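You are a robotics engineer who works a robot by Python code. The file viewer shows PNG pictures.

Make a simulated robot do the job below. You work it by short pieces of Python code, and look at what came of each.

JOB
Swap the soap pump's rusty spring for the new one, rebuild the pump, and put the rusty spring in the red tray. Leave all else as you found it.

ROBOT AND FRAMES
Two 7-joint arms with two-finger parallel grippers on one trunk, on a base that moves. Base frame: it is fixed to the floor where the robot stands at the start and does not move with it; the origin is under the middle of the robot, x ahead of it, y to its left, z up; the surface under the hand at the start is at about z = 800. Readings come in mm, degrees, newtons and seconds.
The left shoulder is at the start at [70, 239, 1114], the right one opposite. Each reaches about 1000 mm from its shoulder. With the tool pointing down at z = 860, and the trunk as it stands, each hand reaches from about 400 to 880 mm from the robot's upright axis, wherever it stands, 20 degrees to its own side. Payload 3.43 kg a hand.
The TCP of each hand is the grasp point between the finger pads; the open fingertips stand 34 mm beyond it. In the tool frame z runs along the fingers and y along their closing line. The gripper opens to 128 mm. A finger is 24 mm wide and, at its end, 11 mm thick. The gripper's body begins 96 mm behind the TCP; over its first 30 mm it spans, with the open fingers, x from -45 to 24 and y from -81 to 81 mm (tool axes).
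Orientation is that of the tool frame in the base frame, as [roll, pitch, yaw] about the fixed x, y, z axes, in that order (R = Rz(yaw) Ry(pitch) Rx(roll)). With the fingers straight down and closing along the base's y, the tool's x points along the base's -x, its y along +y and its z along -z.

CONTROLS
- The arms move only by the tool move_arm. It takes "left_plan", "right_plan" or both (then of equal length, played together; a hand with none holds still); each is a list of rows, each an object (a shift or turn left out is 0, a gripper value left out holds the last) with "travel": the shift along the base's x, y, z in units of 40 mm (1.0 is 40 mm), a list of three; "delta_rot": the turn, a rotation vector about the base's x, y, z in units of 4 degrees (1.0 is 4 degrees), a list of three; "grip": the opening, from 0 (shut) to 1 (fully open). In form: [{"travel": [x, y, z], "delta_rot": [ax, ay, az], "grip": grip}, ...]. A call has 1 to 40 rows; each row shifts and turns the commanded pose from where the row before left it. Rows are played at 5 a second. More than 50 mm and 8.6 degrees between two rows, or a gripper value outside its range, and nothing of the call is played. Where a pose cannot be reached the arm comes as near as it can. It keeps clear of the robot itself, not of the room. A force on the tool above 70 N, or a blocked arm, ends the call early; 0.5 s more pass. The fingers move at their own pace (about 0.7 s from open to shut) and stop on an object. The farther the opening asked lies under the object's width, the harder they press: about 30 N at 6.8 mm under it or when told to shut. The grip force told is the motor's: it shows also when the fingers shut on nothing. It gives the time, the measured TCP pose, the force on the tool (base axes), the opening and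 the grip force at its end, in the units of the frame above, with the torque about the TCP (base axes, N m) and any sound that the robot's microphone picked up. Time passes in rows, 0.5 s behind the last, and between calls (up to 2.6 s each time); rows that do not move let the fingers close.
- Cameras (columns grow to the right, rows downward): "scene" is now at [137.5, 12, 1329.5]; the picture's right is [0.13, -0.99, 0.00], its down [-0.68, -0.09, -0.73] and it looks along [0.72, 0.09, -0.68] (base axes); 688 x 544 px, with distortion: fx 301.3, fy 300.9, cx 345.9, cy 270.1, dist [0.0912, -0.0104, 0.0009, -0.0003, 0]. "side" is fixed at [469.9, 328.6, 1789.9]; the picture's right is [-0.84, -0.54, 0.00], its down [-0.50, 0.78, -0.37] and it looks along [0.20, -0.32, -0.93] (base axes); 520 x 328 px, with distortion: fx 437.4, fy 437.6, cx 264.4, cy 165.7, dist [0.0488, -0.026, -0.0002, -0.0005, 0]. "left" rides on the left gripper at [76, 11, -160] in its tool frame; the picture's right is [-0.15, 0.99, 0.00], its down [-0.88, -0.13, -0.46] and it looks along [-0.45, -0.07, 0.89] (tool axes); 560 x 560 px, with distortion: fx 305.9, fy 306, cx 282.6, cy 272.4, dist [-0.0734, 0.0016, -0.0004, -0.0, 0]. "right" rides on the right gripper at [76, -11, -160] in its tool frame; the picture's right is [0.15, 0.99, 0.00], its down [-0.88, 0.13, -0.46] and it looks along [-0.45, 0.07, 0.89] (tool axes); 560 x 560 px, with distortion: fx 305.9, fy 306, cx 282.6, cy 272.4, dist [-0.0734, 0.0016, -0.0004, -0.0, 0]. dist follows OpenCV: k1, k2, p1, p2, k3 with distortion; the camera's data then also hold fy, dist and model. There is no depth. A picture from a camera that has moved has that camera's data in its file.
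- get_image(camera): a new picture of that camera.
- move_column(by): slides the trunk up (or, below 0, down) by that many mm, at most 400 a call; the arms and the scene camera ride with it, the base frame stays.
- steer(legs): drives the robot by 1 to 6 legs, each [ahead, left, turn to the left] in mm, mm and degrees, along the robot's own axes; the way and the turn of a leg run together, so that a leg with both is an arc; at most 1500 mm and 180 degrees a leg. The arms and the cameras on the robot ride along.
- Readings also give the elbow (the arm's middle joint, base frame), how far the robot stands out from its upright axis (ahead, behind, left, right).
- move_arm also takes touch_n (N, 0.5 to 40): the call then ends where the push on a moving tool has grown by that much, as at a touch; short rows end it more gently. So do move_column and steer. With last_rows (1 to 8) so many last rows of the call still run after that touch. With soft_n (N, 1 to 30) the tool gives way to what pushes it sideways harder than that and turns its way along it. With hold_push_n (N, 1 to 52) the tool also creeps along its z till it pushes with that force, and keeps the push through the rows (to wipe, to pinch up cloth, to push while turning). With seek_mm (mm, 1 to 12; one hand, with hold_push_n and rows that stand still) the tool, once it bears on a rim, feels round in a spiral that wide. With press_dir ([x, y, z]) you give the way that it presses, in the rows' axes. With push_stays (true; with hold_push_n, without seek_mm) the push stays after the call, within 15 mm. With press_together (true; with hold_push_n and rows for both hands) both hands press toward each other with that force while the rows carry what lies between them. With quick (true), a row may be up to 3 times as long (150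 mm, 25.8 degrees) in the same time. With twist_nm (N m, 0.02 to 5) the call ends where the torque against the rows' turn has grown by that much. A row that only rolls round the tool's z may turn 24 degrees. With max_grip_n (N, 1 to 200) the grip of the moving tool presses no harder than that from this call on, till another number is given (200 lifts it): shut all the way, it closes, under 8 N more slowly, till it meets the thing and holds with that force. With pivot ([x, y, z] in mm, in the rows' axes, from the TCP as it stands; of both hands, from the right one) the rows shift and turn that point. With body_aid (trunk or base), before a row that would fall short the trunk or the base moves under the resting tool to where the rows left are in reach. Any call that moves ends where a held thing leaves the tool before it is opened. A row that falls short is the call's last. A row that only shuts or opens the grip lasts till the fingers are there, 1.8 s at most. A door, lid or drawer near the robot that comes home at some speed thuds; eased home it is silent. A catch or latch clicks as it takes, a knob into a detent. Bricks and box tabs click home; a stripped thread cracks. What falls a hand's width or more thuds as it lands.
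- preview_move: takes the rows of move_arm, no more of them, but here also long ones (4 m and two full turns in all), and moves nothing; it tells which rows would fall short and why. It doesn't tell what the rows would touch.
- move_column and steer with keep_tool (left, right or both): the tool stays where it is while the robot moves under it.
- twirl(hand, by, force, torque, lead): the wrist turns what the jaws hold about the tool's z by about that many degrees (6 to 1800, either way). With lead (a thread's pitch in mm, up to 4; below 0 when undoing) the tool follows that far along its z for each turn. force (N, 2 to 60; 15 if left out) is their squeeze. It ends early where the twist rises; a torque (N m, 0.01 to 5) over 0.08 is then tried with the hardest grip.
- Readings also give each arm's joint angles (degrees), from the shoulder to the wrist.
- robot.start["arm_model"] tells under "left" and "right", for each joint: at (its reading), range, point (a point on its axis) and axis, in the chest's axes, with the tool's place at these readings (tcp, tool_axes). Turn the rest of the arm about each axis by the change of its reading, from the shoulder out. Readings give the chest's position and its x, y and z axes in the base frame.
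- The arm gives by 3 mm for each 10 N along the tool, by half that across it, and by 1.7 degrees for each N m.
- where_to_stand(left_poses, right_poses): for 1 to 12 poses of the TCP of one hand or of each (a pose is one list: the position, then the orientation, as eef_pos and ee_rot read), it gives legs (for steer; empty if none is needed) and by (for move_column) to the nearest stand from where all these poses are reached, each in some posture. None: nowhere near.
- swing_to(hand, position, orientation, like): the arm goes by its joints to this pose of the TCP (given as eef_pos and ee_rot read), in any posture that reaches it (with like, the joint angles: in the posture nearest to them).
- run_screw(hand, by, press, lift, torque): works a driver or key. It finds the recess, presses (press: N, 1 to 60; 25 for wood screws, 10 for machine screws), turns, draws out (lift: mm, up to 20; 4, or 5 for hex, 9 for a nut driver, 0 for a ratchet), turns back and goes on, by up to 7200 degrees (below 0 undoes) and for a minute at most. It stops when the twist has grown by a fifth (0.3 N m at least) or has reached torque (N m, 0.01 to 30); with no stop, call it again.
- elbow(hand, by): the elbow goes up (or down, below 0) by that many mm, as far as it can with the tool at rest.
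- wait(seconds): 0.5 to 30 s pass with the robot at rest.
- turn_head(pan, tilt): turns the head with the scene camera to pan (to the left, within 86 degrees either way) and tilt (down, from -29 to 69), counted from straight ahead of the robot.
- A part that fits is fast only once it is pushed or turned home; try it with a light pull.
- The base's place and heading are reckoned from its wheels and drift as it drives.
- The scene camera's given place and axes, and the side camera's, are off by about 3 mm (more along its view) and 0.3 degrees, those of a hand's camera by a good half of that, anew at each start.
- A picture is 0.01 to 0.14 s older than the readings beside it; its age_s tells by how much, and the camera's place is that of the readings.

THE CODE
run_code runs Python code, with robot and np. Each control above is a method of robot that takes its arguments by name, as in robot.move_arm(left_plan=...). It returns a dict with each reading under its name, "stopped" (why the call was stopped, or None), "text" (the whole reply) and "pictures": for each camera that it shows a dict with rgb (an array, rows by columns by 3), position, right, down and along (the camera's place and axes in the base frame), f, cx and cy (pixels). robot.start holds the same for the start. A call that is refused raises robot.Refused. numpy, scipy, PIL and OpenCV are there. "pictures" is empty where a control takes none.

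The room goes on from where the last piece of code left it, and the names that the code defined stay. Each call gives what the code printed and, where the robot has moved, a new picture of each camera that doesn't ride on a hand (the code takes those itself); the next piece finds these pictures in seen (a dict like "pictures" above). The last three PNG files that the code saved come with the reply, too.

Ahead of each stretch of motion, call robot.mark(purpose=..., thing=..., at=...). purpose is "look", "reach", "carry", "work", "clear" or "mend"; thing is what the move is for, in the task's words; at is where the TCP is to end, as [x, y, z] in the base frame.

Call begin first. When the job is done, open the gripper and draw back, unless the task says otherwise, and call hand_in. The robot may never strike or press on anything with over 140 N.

Request:
begin()

```text
The code runs in /workdir/runs/start0.
clock: 0.0
left_eef_pos: [542.4, 317.5, 1159.5]
left_ee_rot: [-179.9, 0.0, 180.0]
left_contact_force: [0.3, 0.5, 0.0]
left_wrist_torque: [0.04, 0.03, 0.04]
left_opening: 128.0
left_finger_force: 0.1
left_joint angles: [114.3, 49.8, -79.5, 98.9, -68.4, 115.2, -124.5]
left_elbow: [343.3, 547.5, 1243.1]
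right_eef_pos: [440.0, -48.1, 1192.9]
right_ee_rot: [-179.8, -0.1, 180.0]
right_contact_force: [-0.5, 0.3, -0.2]
right_wrist_torque: [-0.05, 0.02, 0.01]
right_opening: 127.9
right_finger_force: 0.1
right_joint angles: [110.3, 18.4, -62.3, 105.9, -59.5, 115.0, -80.8]
right_elbow: [457.3, -346.9, 1273.0]
trunk travel left (down, up): [-594.0, 346.0]
robot x, y, heading: [0.2, 0.9, 0.1]
stands out: [599.0, 299.0, 626.0, 421.0]
chest position: [4.9, 1.2, 1114.1]
chest axes: [[1.0, 0.0, -0.004], [0.0, 1.0, -0.0011], [0.004, 0.0011, 1.0]]
head pan, tilt: [7.3, 42.9]
at 0 s; pictures: scene, side
```

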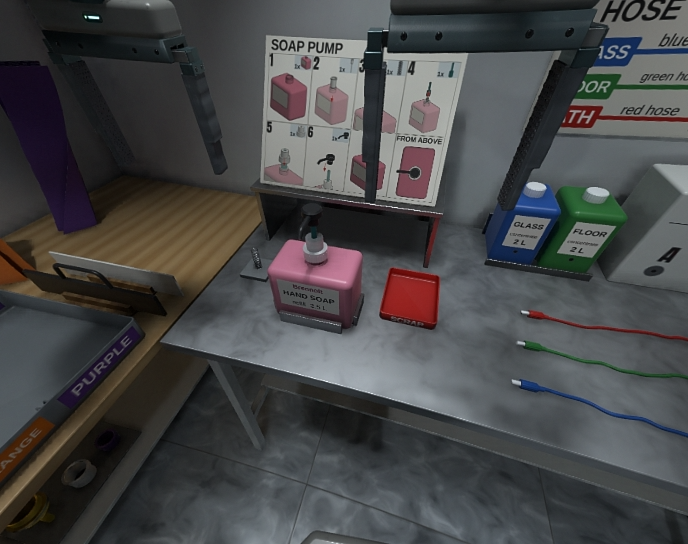

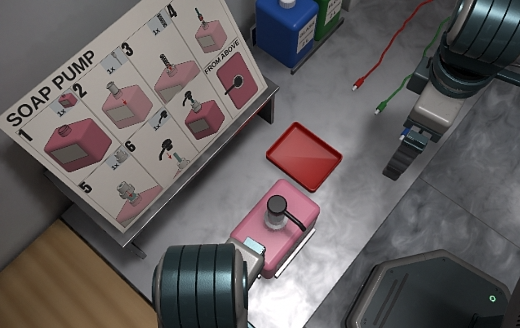

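```python
from PIL import Image
import cv2, json
print(robot.start.keys())
print({k:v for k,v in robot.start.items() if k not in('pictures','text')})
P={}
for c in ['scene','side','left','right']:
    r=robot.get_image(camera=c); P[c]=r['pictures'][c]
    print(c,{k:v for k,v in P[c].items() if k!='rgb'})
def crop(p,box,s,name):
    im=Image.fromarray(p['rgb'] if isinstance(p,dict) else p).crop(box); im=im.resize((int(im.width*s),int(im.height*s)),Image.LANCZOS); im.save(name); return im
crop(P['scene'],(230,20,480,350),4,'a.png')
crop(P['left'],(0,0,560,560),2,'b.png')
crop(P['right'],(0,0,560,560),2,'c.png')
```

```text
dict_keys(['stopped', 'text', 'clock', 'left_eef_pos', 'left_ee_rot', 'left_contact_force', 'left_wrist_torque', 'left_opening', 'left_finger_force', 'left_joint angles', 'left_elbow', 'right_eef_pos', 'right_ee_rot', 'right_contact_force', 'right_wrist_torque', 'right_opening', 'right_finger_force', 'right_joint angles', 'right_elbow', 'trunk travel left (down, up)', 'robot x, y, heading', 'stands out', 'chest position', 'chest axes', 'head pan, tilt', 'pictures', 'arm_model'])
{'stopped': None, 'clock': 0.0, 'left_eef_pos': [542.4, 317.5, 1159.5], 'left_ee_rot': [-179.9, 0.0, 180.0], 'left_contact_force': [0.3, 0.5, 0.0], 'left_wrist_torque': [0.04, 0.03, 0.04], 'left_opening': 128.0, 'left_finger_force': 0.1, 'left_joint angles': [114.3, 49.8, -79.5, 98.9, -68.4, 115.2, -124.5], 'left_elbow': [343.3, 547.5, 1243.1], 'right_eef_pos': [440.0, -48.1, 1192.9], 'right_ee_rot': [-179.8, -0.1, 180.0], 'right_contact_force': [-0.5, 0.3, -0.2], 'right_wrist_torque': [-0.05, 0.02, 0.01], 'right_opening': 127.9, 'right_finger_force': 0.1, 'right_joint angles': [110.3, 18.4, -62.3, 105.9, -59.5, 115.0, -80.8], 'right_elbow': [457.3, -346.9, 1273.0], 'trunk travel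 left (down, up)': [-594.0, 346.0], 'robot x, y, heading': [0.2, 0.9, 0.1], 'stands out': [599.0, 299.0, 626.0, 421.0], 'chest position': [4.9, 1.2, 1114.1], 'chest axes': [[1.0, 0.0, -0.004], [0.0, 1.0, -0.0011], [0.004, 0.0011, 1.0]], 'head pan, tilt': [7.3, 42.9], 'arm_model': {'left': {'at': [114.25, 49.79, -79.52, 98.89, -68.37, 115.21, -124.5], 'range': [[-66.0, 170.0], [-23.0, 147.0], [-147.0, 147.0], [2.0, 144.0], [-164.0, 164.0], [-115.0, 115.0], [-172.0, 172.0]], 'point': [[65.6, 162.1, 0.8], [65.6, 238.3, 0.9], [141.1, 336.4, 35.4], [337.1, 544.6, 131.4], [414.0, 485.7, 188.6], [530.8, 315.0, 286.8], [531.2, 315.1, 231.8]], 'axis': [[0.0, -1.0, -0.0011], [-0.4144, -0.001, 0.9101], [-0.5875, -0.7634, -0.2683], [0.5339, -0.1165, -0.8375], [-0.51, 0.7456, -0.4289], [0.8237, 0.567, 0.0062], [-0.0069, -0.0008, 1.0]], 'slides': [False, False, False, False, False, False, False], 'tcp': [532.4, 315.2, 50.8], 'tool_axes': [[-1.0, -0.0008, -0.0069], [-0.0008, 1.0, 0.0008], [0.0069, 0.0008, -1.0]]}, 'right': {'at': [110.27, 18.41, -62.27, 105.91, -59.52, 115.04, -80.76], 'range': [[-66.0, 170.0], [-23.0, 147.0], [-147.0, 147.0], [2.0, 144.0], [-164.0, 164.0], [-115.0, 115.0], [-172.0, 172.0]], 'point': [[65.6, -164.5, 0.5], [65.6, -240.6, 0.4], [179.8, -281.3, 43.0], [449.5, -348.7, 160.0], [462.3, -254.8, 220.8], [428.4, -50.2, 317.6], [428.7, -50.2, 262.6]], 'axis': [[0.0, -1.0, -0.0011], [0.3502, 0.001, -0.9367], [0.8887, -0.3162, 0.3319], [-0.4476, -0.4423, 0.7772], [-0.1484, 0.8938, 0.4232], [-0.987, -0.1605, -0.0071], [0.007, 0.001, -1.0]], 'slides': [False, False, False, False, False, False, False], 'tcp': [430.0, -50.0, 81.7], 'tool_axes': [[-1.0, 0.0001, -0.007], [0.0001, 1.0, 0.001], [0.007, 0.001, -1.0]]}}}
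scene {'position': array([ 137.5,   12. , 1329.5]), 'right': array([ 1.274e-01, -9.919e-01,  5.000e-04]), 'down': array([-0.6782, -0.0875, -0.7296]), 'along': array([ 0.7237,  0.0926, -0.6839]), 'f': 301.3, 'cx': 345.9, 'cy': 270.1, 'fy': 300.9, 'dist': array([ 0.0912, -0.0104,  0.0009, -0.0003,  0.    ]), 'model': 'radial', 'age_s': 0.098}
side {'position': array([ 469.9,  328.6, 1789.9]), 'right': array([-0.8419, -0.5396,  0.    ]), 'down': array([-0.5003,  0.7805, -0.3748]), 'along': array([ 0.2022, -0.3155, -0.9271]), 'f': 437.4, 'cx': 264.4, 'cy': 165.7, 'fy': 437.6, 'dist': array([ 0.0488, -0.026 , -0.0002, -0.0005,  0.    ]), 'model': 'radial', 'age_s': 0.121}
left {'position': array([ 464.9,  329.2, 1319.5]), 'right': array([ 1.460e-01,  9.892e-01, -7.000e-04]), 'down': array([ 0.8816, -0.1298,  0.4539]), 'along': array([ 0.4489, -0.0669, -0.8911]), 'f': 305.9, 'cx': 282.6, 'cy': 272.4, 'fy': 306.0, 'dist': array([-0.0734,  0.0016, -0.0004, -0.    ,  0.    ]), 'model': 'radial', 'age_s': 0.126}
right {'position': array([ 364.9,  -59. , 1351.2]), 'right': array([-1.473e-01,  9.891e-01, -9.000e-04]), 'down': array([0.8813, 0.1316, 0.454 ]), 'along': array([ 0.4491,  0.066 , -0.891 ]), 'f': 305.9, 'cx': 282.6, 'cy': 272.4, 'fy': 306.0, 'dist': array([-0.0734,  0.0016, -0.0004, -0.    ,  0.    ]), 'model': 'radial', 'age_s': 0.111}
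at 0 s; pictures: a.png, b.png, c.png
```

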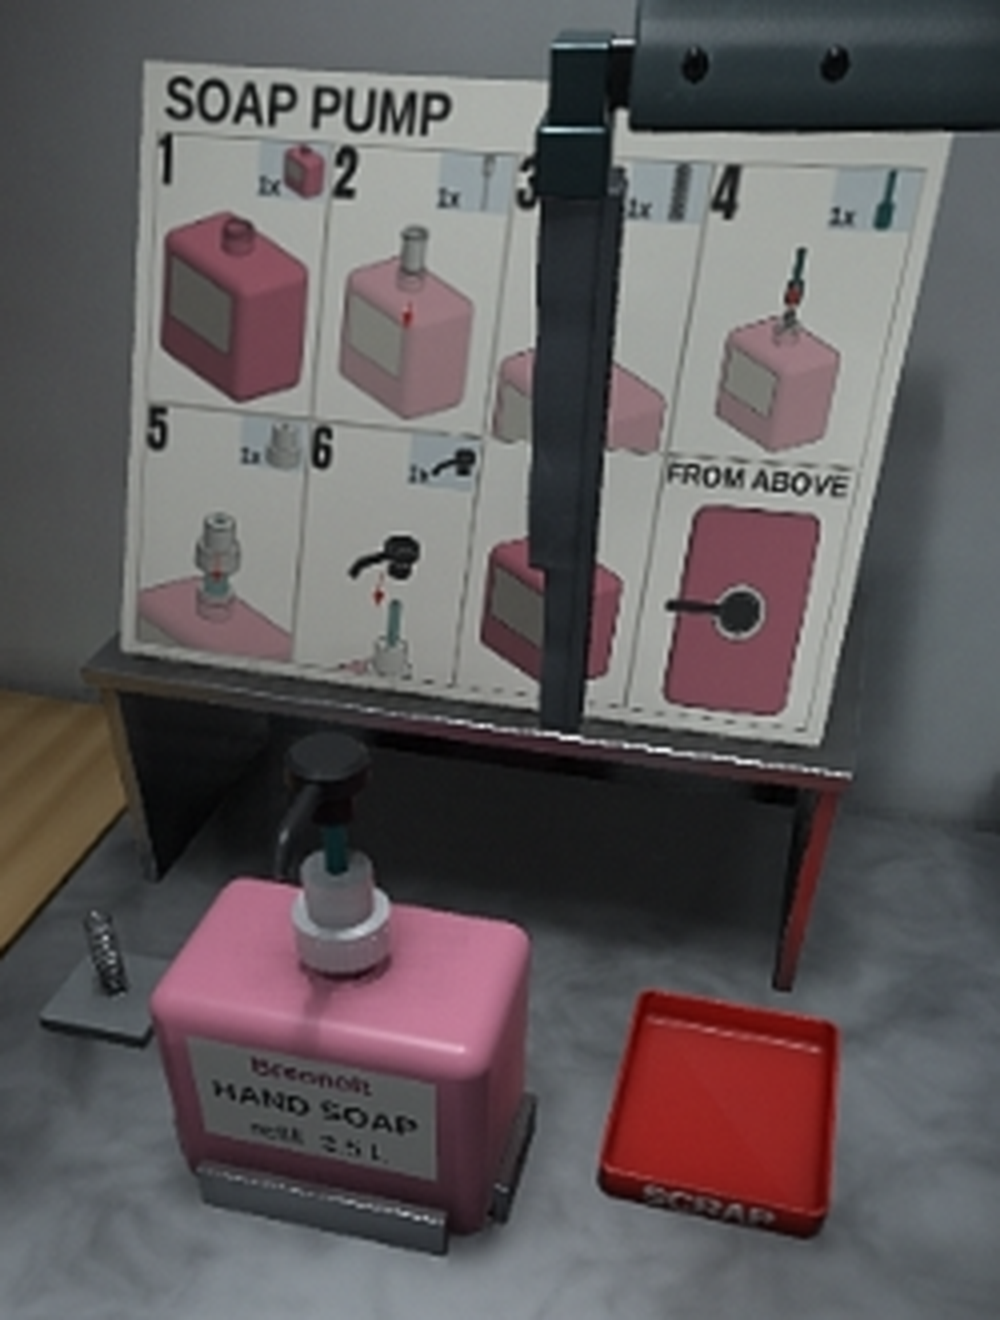

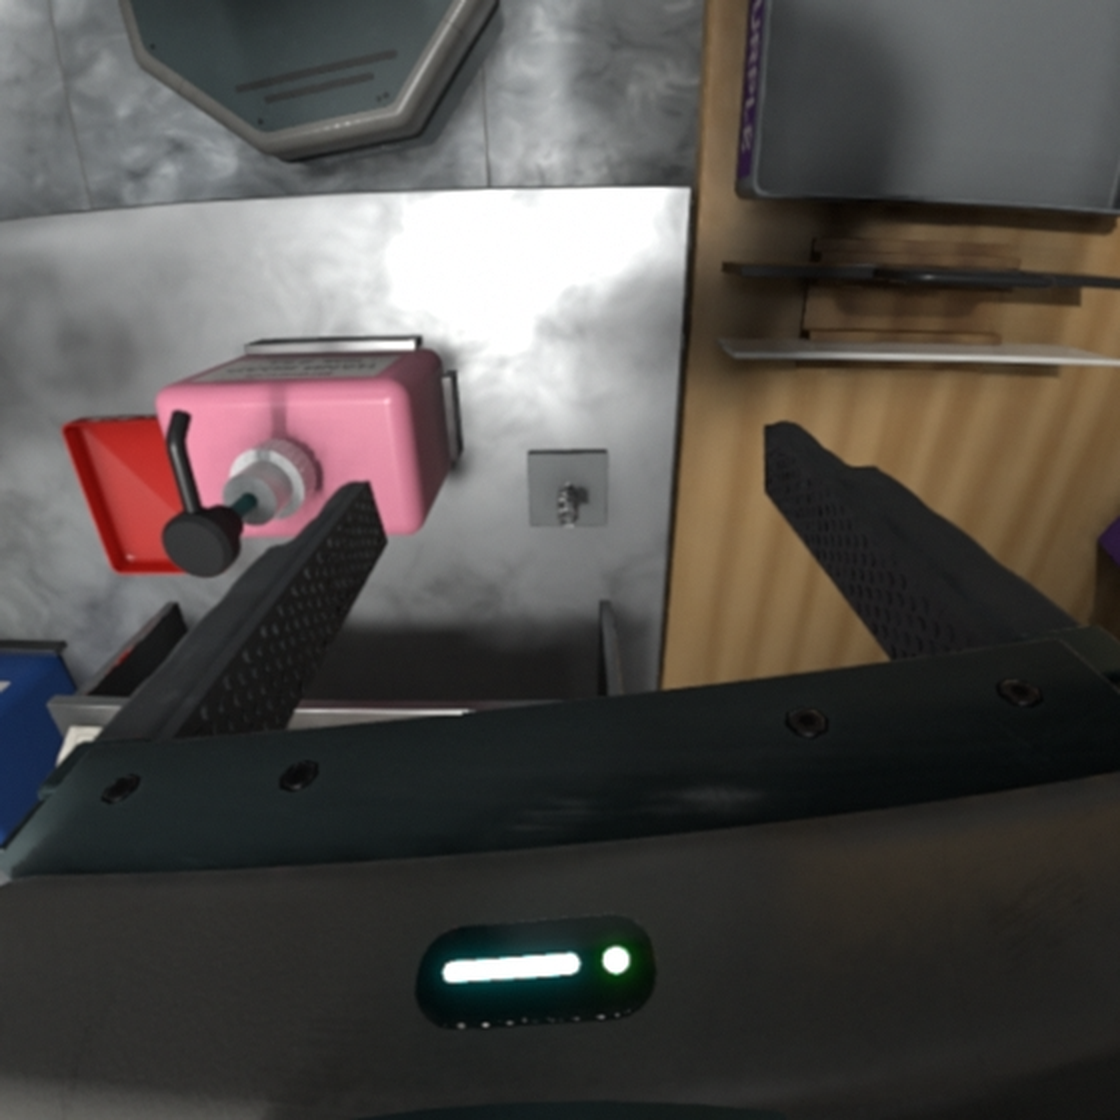

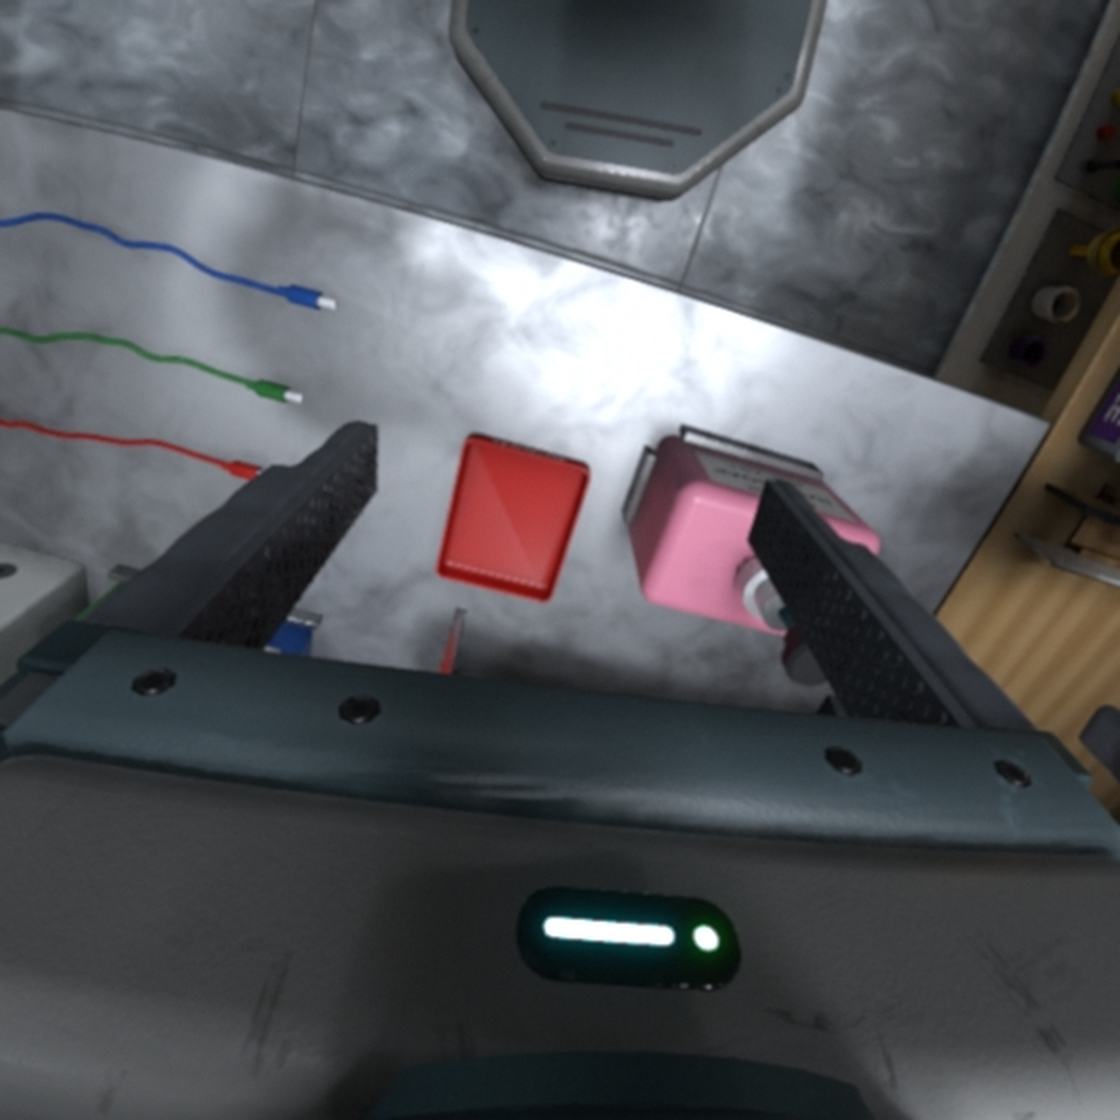

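```python
def avg(c,n=8):
    a=[]
    for i in range(n):
        r=robot.get_image(camera=c); p=r['pictures'][c]; a.append(p['rgb'].astype(float))
    p=dict(p); p['rgb']=np.clip(np.mean(a,0)+.5,0,255).astype(np.uint8); return p
for c in P: P[c]=avg(c)
P0=dict(P)
src=np.float32([[0,113],[199,-25],[273,89],[125,238]])
H=cv2.getPerspectiveTransform(src,np.float32([[0,0],[1400,0],[1400,1100],[0,1100]]))
Image.fromarray(cv2.warpPerspective(P['side']['rgb'],H,(1400,1100),flags=cv2.INTER_CUBIC)).save('a.png')
crop(P['scene'],(235,190,375,340),8,'b.png')
crop(P['left'],(60,160,320,300),5,'c.png')
print(robot.get_image(camera='side')['text'])
```

```text
taken
at 0 s; pictures: a.png, b.png, c.png
```

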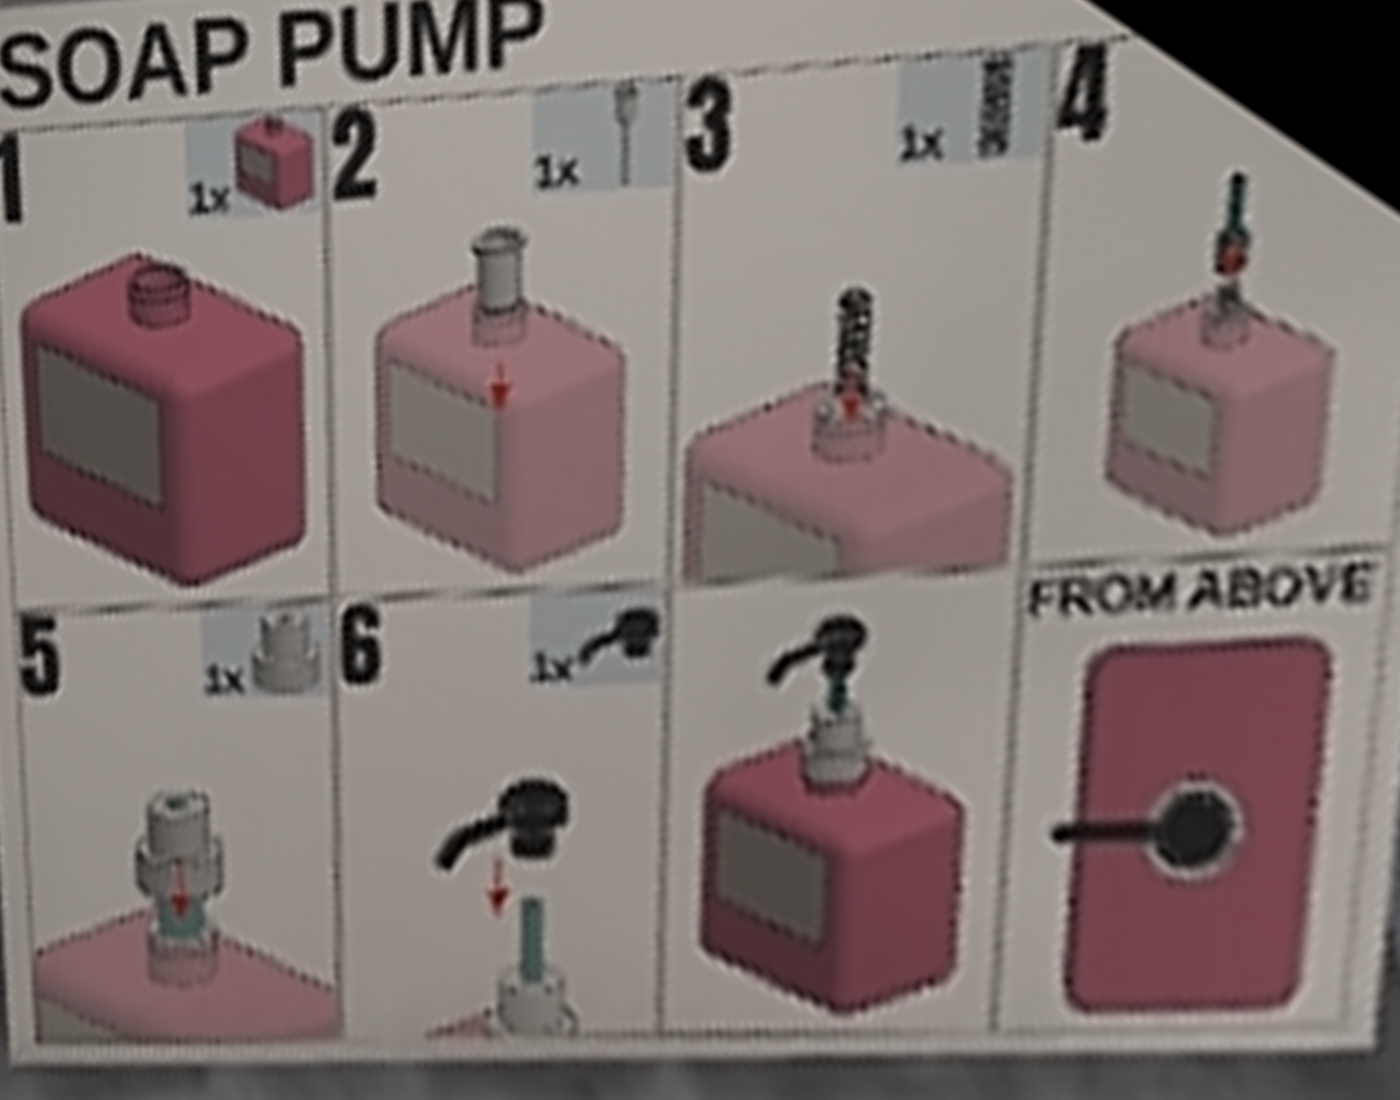

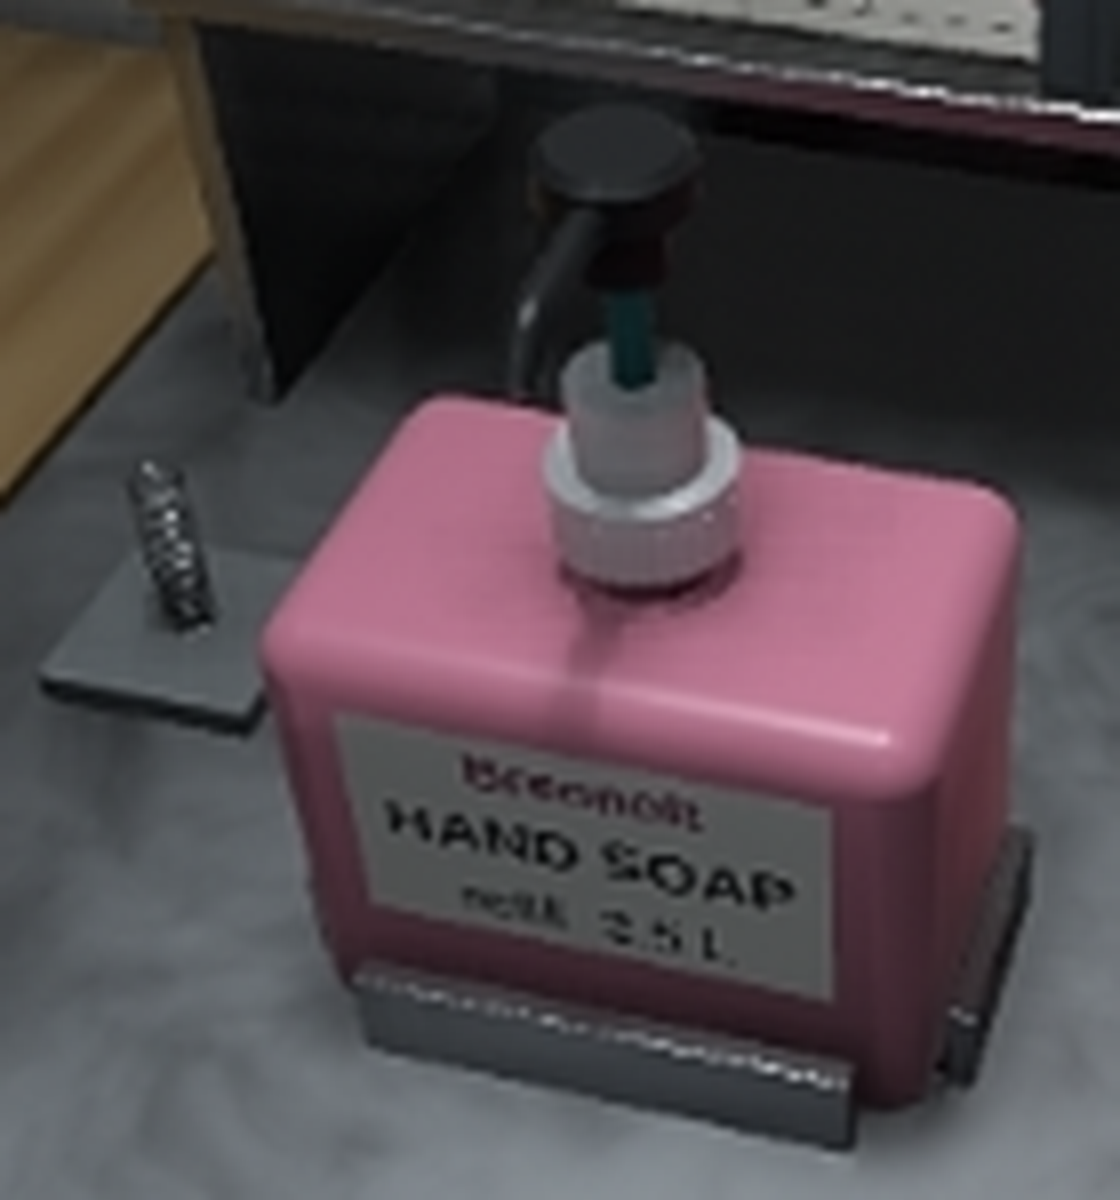

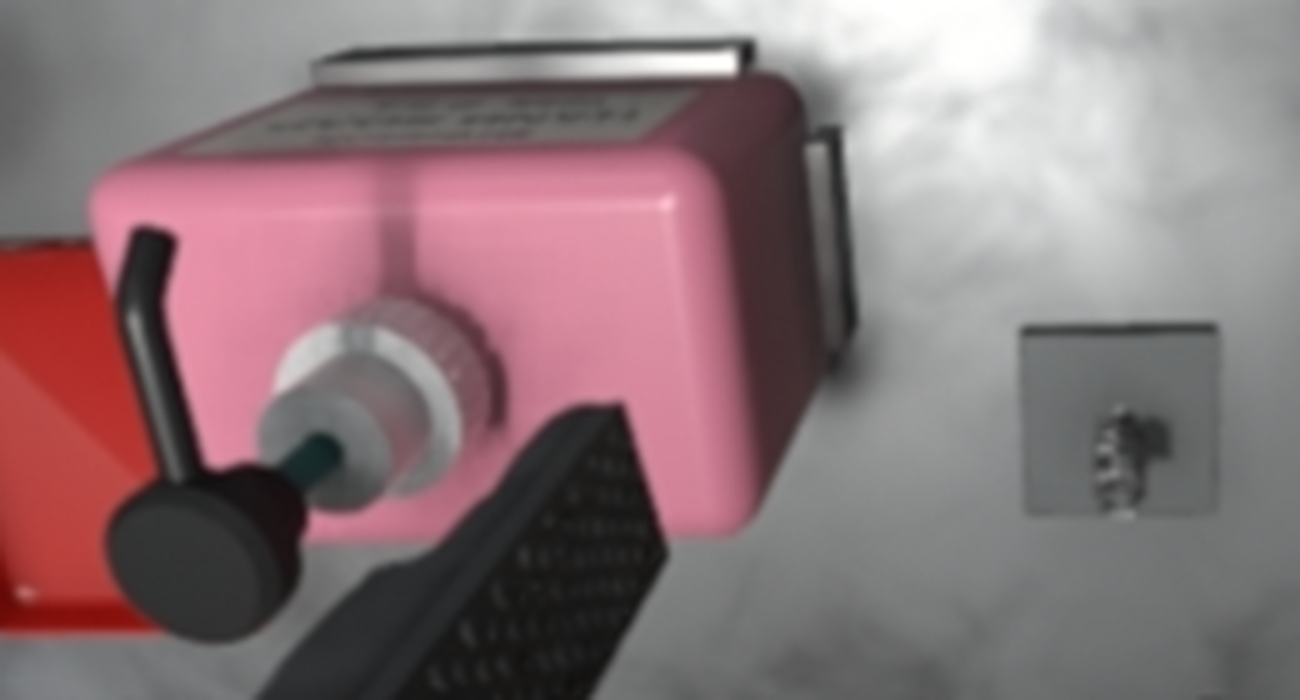

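```python
from scipy.spatial.transform import Rotation as Rot
from scipy.optimize import least_squares
np.set_printoptions(precision=2,suppress=True,linewidth=160)
def KD(p): return np.array([[p['f'],0,p['cx']],[0,p.get('fy',p['f']),p['cy']],[0,0,1.]]), np.array(p['dist'],float)
def RC(p):
    M=np.array([p['right'],p['down'],p['along']],float); u,s,vt=np.linalg.svd(M); return u@vt
def ray(p,uv):
    K,D=KD(p); n=cv2.undistortPoints(np.array([[uv]],float),K,D)[0,0]
    d=RC(p).T@np.array([n[0],n[1],1]); return np.array(p['position'],float),d/np.linalg.norm(d)
def proj(p,X):
    K,D=KD(p); X=np.atleast_2d(np.array(X,float)); Y=(X-p['position'])@RC(p).T
    return cv2.projectPoints(Y,np.zeros(3),np.zeros(3),K,D)[0][:,0]
def onz(p,uv,z):
    o,d=ray(p,uv); return o+d*(z-o[2])/d[2]
def tri(*obs):
    A=np.zeros((3,3));b=np.zeros(3);L=[]
    for p,uv in obs:
        o,d=ray(p,uv);M=np.eye(3)-np.outer(d,d);A+=M;b+=M@o;L.append((M,o))
    X=np.linalg.solve(A,b); return X,[round(float(np.linalg.norm(M@(X-o))),1) for M,o in L]
def cp(box,s,x,y): return (box[0]+(x+.5)/s-.5,box[1]+(y+.5)/s-.5)
S=lambda x,y:(P['scene'],cp((235,190),8,x,y)); L=lambda x,y:(P['left'],cp((60,160),5,x,y))
print('head top',tri(S(617,150),L(188,570),(P['side'],(276,204))))
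print('collar top',tri(S(633,375),L(325,450)))
print('spout tip',tri(S(522,395),L(155,238)))
print('spring top',tri(S(152,472),L(1118,497)))
print('spring base',tri(S(192,625),L(1120,422)))
print('plate corner',tri(S(40,675),L(1218,333)),tri(S(245,715),L(1022,335)))
print('bracket',tri(S(358,975),L(738,50)),tri(S(850,1080),L(315,66)))
crop(P['side'],(210,110,360,290),7,'a.png')
crop(P['right'],(200,190,460,360),5,'b.png')
```

```text
head top (array([ 573.27,  126.79, 1054.87]), [0.4, 1.5, 1.7])
collar top (array([571.43, 127.08, 996.67]), [0.2, 0.2])
spout tip (array([ 510.76,  134.06, 1035.94]), [0.2, 0.2])
spring top (array([665.66, 300.22, 874.09]), [0.0, 0.0])
spring base (array([664.91, 300.84, 812.57]), [0.5, 0.5])
plate corner (array([637.44, 339.  , 812.21]), [0.7, 0.7]) (array([628.11, 271.82, 812.51]), [0.6, 0.6])
bracket (array([518.51, 202.27, 832.66]), [1.7, 1.7]) (array([500.44,  69.42, 834.26]), [1.0, 1.0])
at 0 s; pictures: a.png, b.png
```

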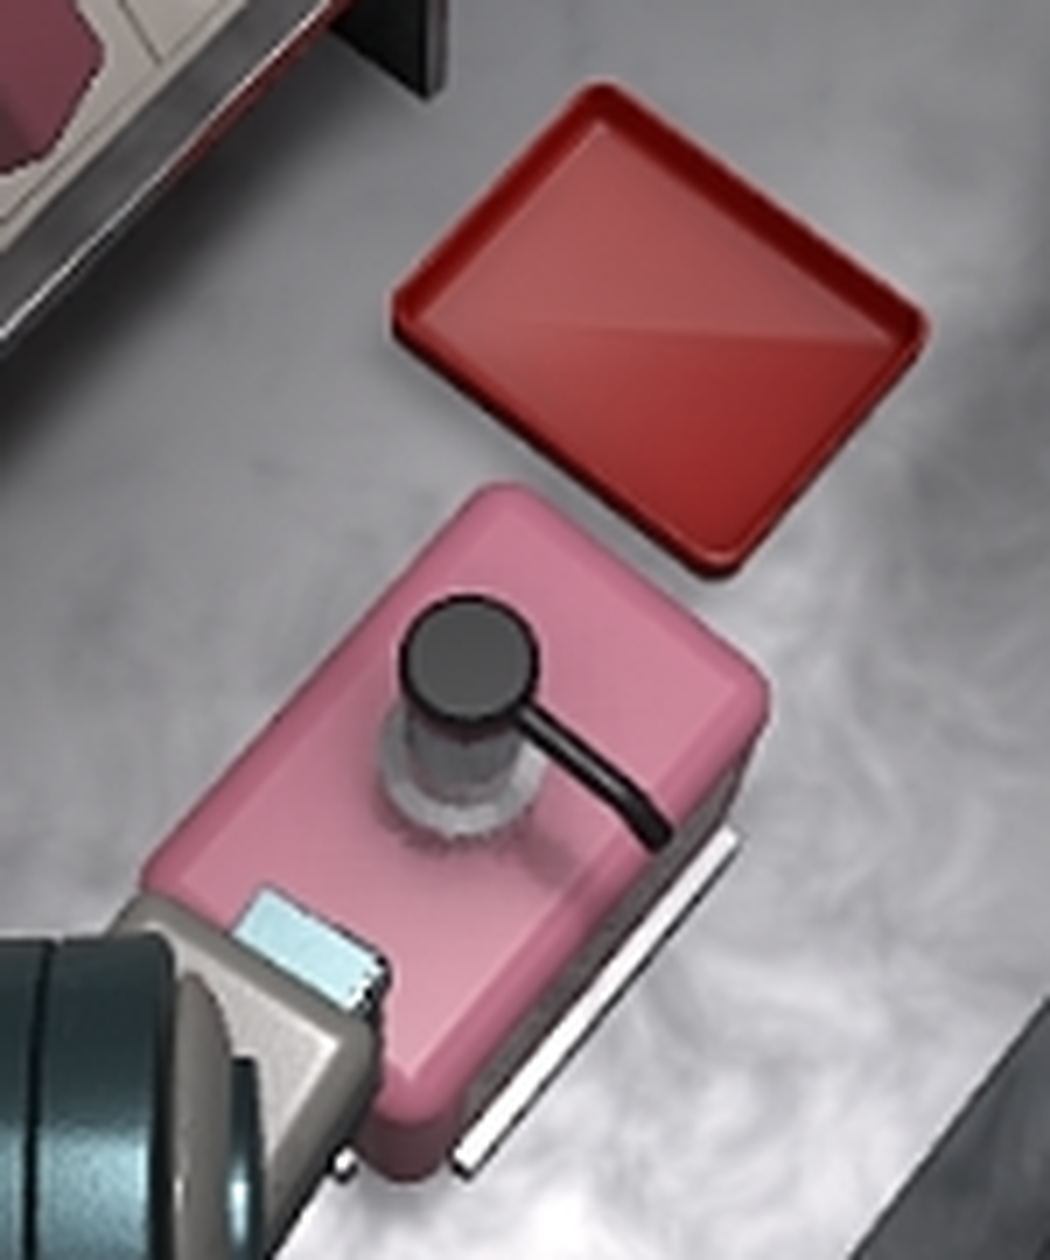

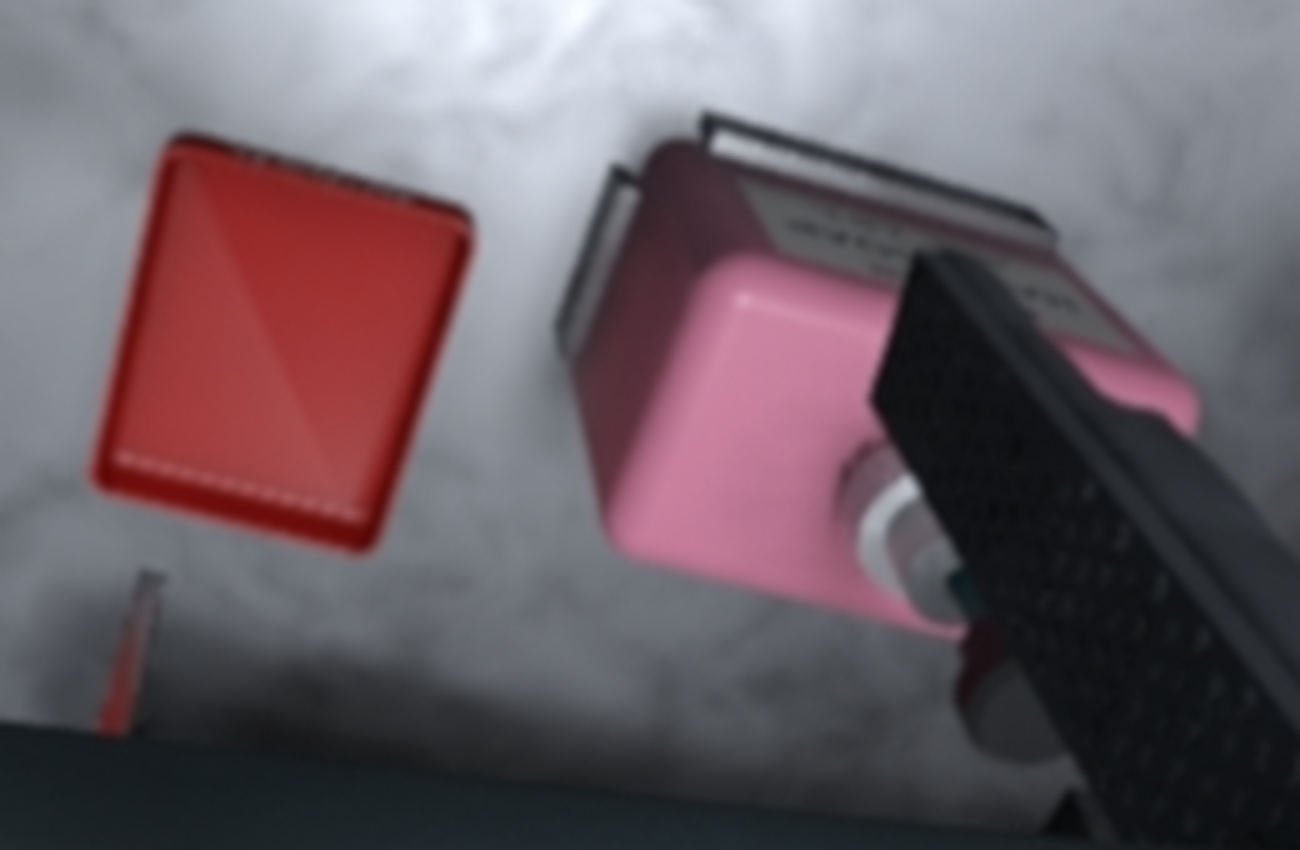

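```python
from PIL import ImageDraw
def circ(c,r,n=48,R=np.eye(3)):
    t=np.linspace(0,2*np.pi,n+1); return np.array(c,float)+(np.c_[r*np.cos(t),r*np.sin(t),0*t])@R.T
def ov(p,box,s,curves=(),name=None,gam=1.0):
    a=(255*(p['rgb']/255.)**gam).astype(np.uint8)
    im=Image.fromarray(a).crop(box); im=im.resize((int(im.width*s),int(im.height*s)),Image.BICUBIC); d=ImageDraw.Draw(im)
    cols=['yellow','lime','cyan','red','orange','blue','magenta']
    for i,c in enumerate(curves):
        uv=(proj(p,c)-np.array(box[:2])+.5)*s-.5
        if len(uv)==1: d.ellipse([uv[0,0]-2,uv[0,1]-2,uv[0,0]+2,uv[0,1]+2],fill=cols[i%7])
        else: d.line([tuple(q) for q in uv],fill=cols[i%7],width=1)
    if name: im.save(name)
    return im
def around(p,X,w,h=None):
    h=h or w; u,v=proj(p,X)[0]; return (int(u-w),int(v-h),int(u-w)+2*w,int(v-h)+2*h)
def hcat(ims,name):
    W=sum(i.width for i in ims);Hh=max(i.height for i in ims);o=Image.new('RGB',(W,Hh));x=0
    for i in ims:o.paste(i,(x,0));x+=i.width
    o.save(name)
ax=(571.7,127)
C=[circ((*ax,1054),18),circ((*ax,1040),18),circ((*ax,1024),10),circ((*ax,997),17),circ((*ax,971),24),circ((*ax,949),24)]
hcat([ov(P['scene'],(290,195,340,275),12,C,gam=.6),ov(P['left'],(75,200,170,295),10,C,gam=.7)],'a.png')
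D=lambda x,y:(P['side'],cp((210,110),7,x,y)); Rr=lambda x,y:(P['right'],cp((200,190),5,x,y))
print('tray',tri(D(600,82),Rr(95,485)),tri(D(930,325),Rr(172,140)),tri(D(722,572),Rr(475,222)),tri(D(392,305),Rr(370,555)))
print('shelf foot',tri(D(428,97),Rr(160,572),(P['scene'],(426,267))))
print('shelf top corners',tri((P['side'],(279,88)),(P['scene'],(443,213))),tri((P['side'],(126,246)),(P['scene'],(250.5,188))))
print('sheet corners',tri((P['side'],(266,89)),(P['scene'],(435,205))),tri((P['side'],(125,233)),(P['scene'],(260,182))),tri((P['side'],(-2,114)),(P['scene'],(266,35))))
print('table corner',tri((P['left'],(345,93)),(P['scene'],(160,342)),(P['right'],(523,211))))
for uv in [(160,342),(400,395),(688,470)]: print(onz(P['scene'],uv,803))
```

```text
tray (array([ 679.88, -140.87,  825.47]), [0.0, 0.0]) (array([ 535.93, -122.02,  823.62]), [0.7, 0.7]) (array([552.07,  -9.17, 817.31]), [0.2, 0.2]) (array([695.5 , -28.54, 825.95]), [0.2, 0.2])
shelf foot (array([ 735.01, -116.63,  799.47]), [1.8, 1.6, 3.4])
shelf top corners (array([ 720.33, -122.01,  971.2 ]), [1.5, 1.5]) (array([779.37, 326.37, 968.55]), [0.8, 0.8])
sheet corners (array([ 741.77, -104.34,  975.8 ]), [3.4, 3.4]) (array([794.03, 307.28, 977.65]), [0.6, 0.6]) (array([ 945.57,  281.91, 1236.41]), [5.7, 5.7])
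table corner (array([443.36, 426.19, 796.13]), [2.6, 1.6, 2.1])
[441.29 421.58 803.  ]
[389.62 -51.33 803.  ]
[ 348.36 -446.98  803.  ]
at 0 s; pictures: a.png
```

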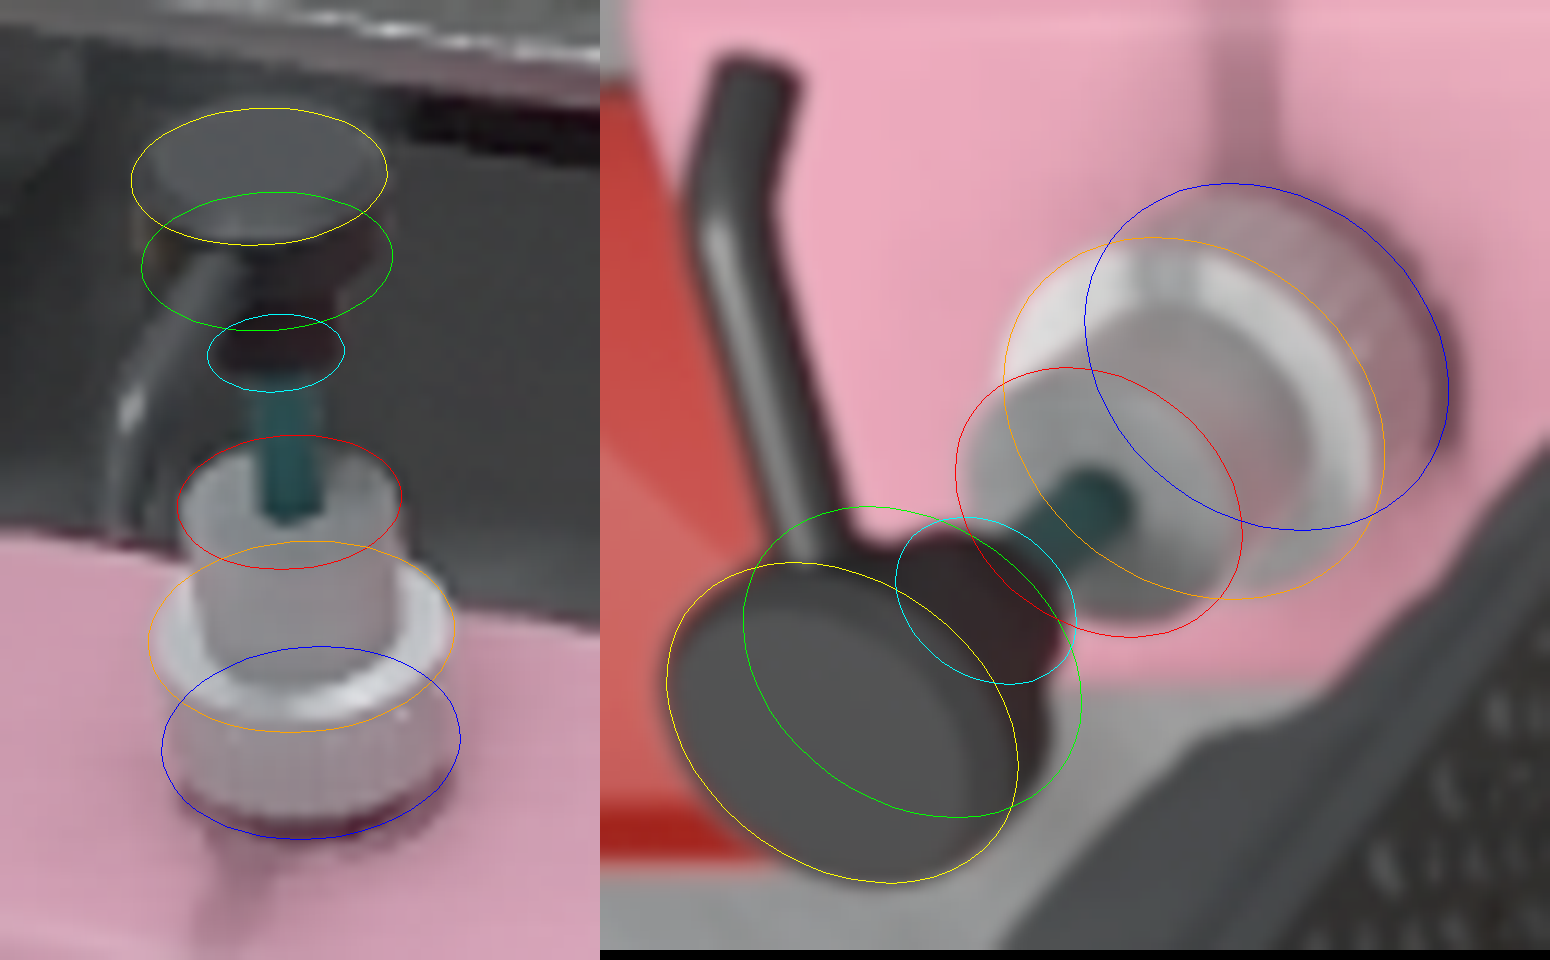

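```python
hcat([ov(P['scene'],(405,55,465,140),12),ov(P['scene'],(262,120,352,195),10)],'a.png')
hcat([ov(P['side'],(150,20,200,90),12),ov(P['side'],(180,0,230,60),12)],'b.png')
ST=dict(robot.start)
def upd(r,show=True):
    for k,v in r.items():
        if k not in('pictures',): ST[k]=v
    if show: print(r['text'])
    return r
def pos(h): return np.array(ST[h+'_eef_pos'],float)
def rot(h): return Rot.from_euler('xyz',ST[h+'_ee_rot'],degrees=True)
def down(yaw): return Rot.from_euler('z',yaw,degrees=True)*Rot.from_euler('xyz',[180,0,180],degrees=True)
def row(dp=(0,0,0),dr=(0,0,0),g=None):
    r={'travel':[float(x)/40 for x in dp],'delta_rot':[float(x)/4 for x in dr]}
    if g is not None: r['grip']=float(np.clip(g/128,0,1))
    return r
def pv(h,pts,yaw=-7.5):
    p=pos(h);rows=[]
    for i,q in enumerate(pts):
        rows.append(row(np.array(q)-p,(down(yaw)*rot(h).inv()).as_rotvec(degrees=True) if i==0 else (0,0,0)));p=np.array(q,float)
    r=robot.preview_move(**{h+'_plan':rows});print(r['text'])
pv('right',[(572,127,1130),(572,127,1065),(572,127,1120),(480,-250,1120)])
pv('left',[(665,300,1000),(665,300,880),(665,300,1080),(572,200,1080),(572,127,985),(530,300,840)])
```

```text
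every row is in reach
every row is in reach
at 0 s; pictures: scene, side, a.png, b.png
```

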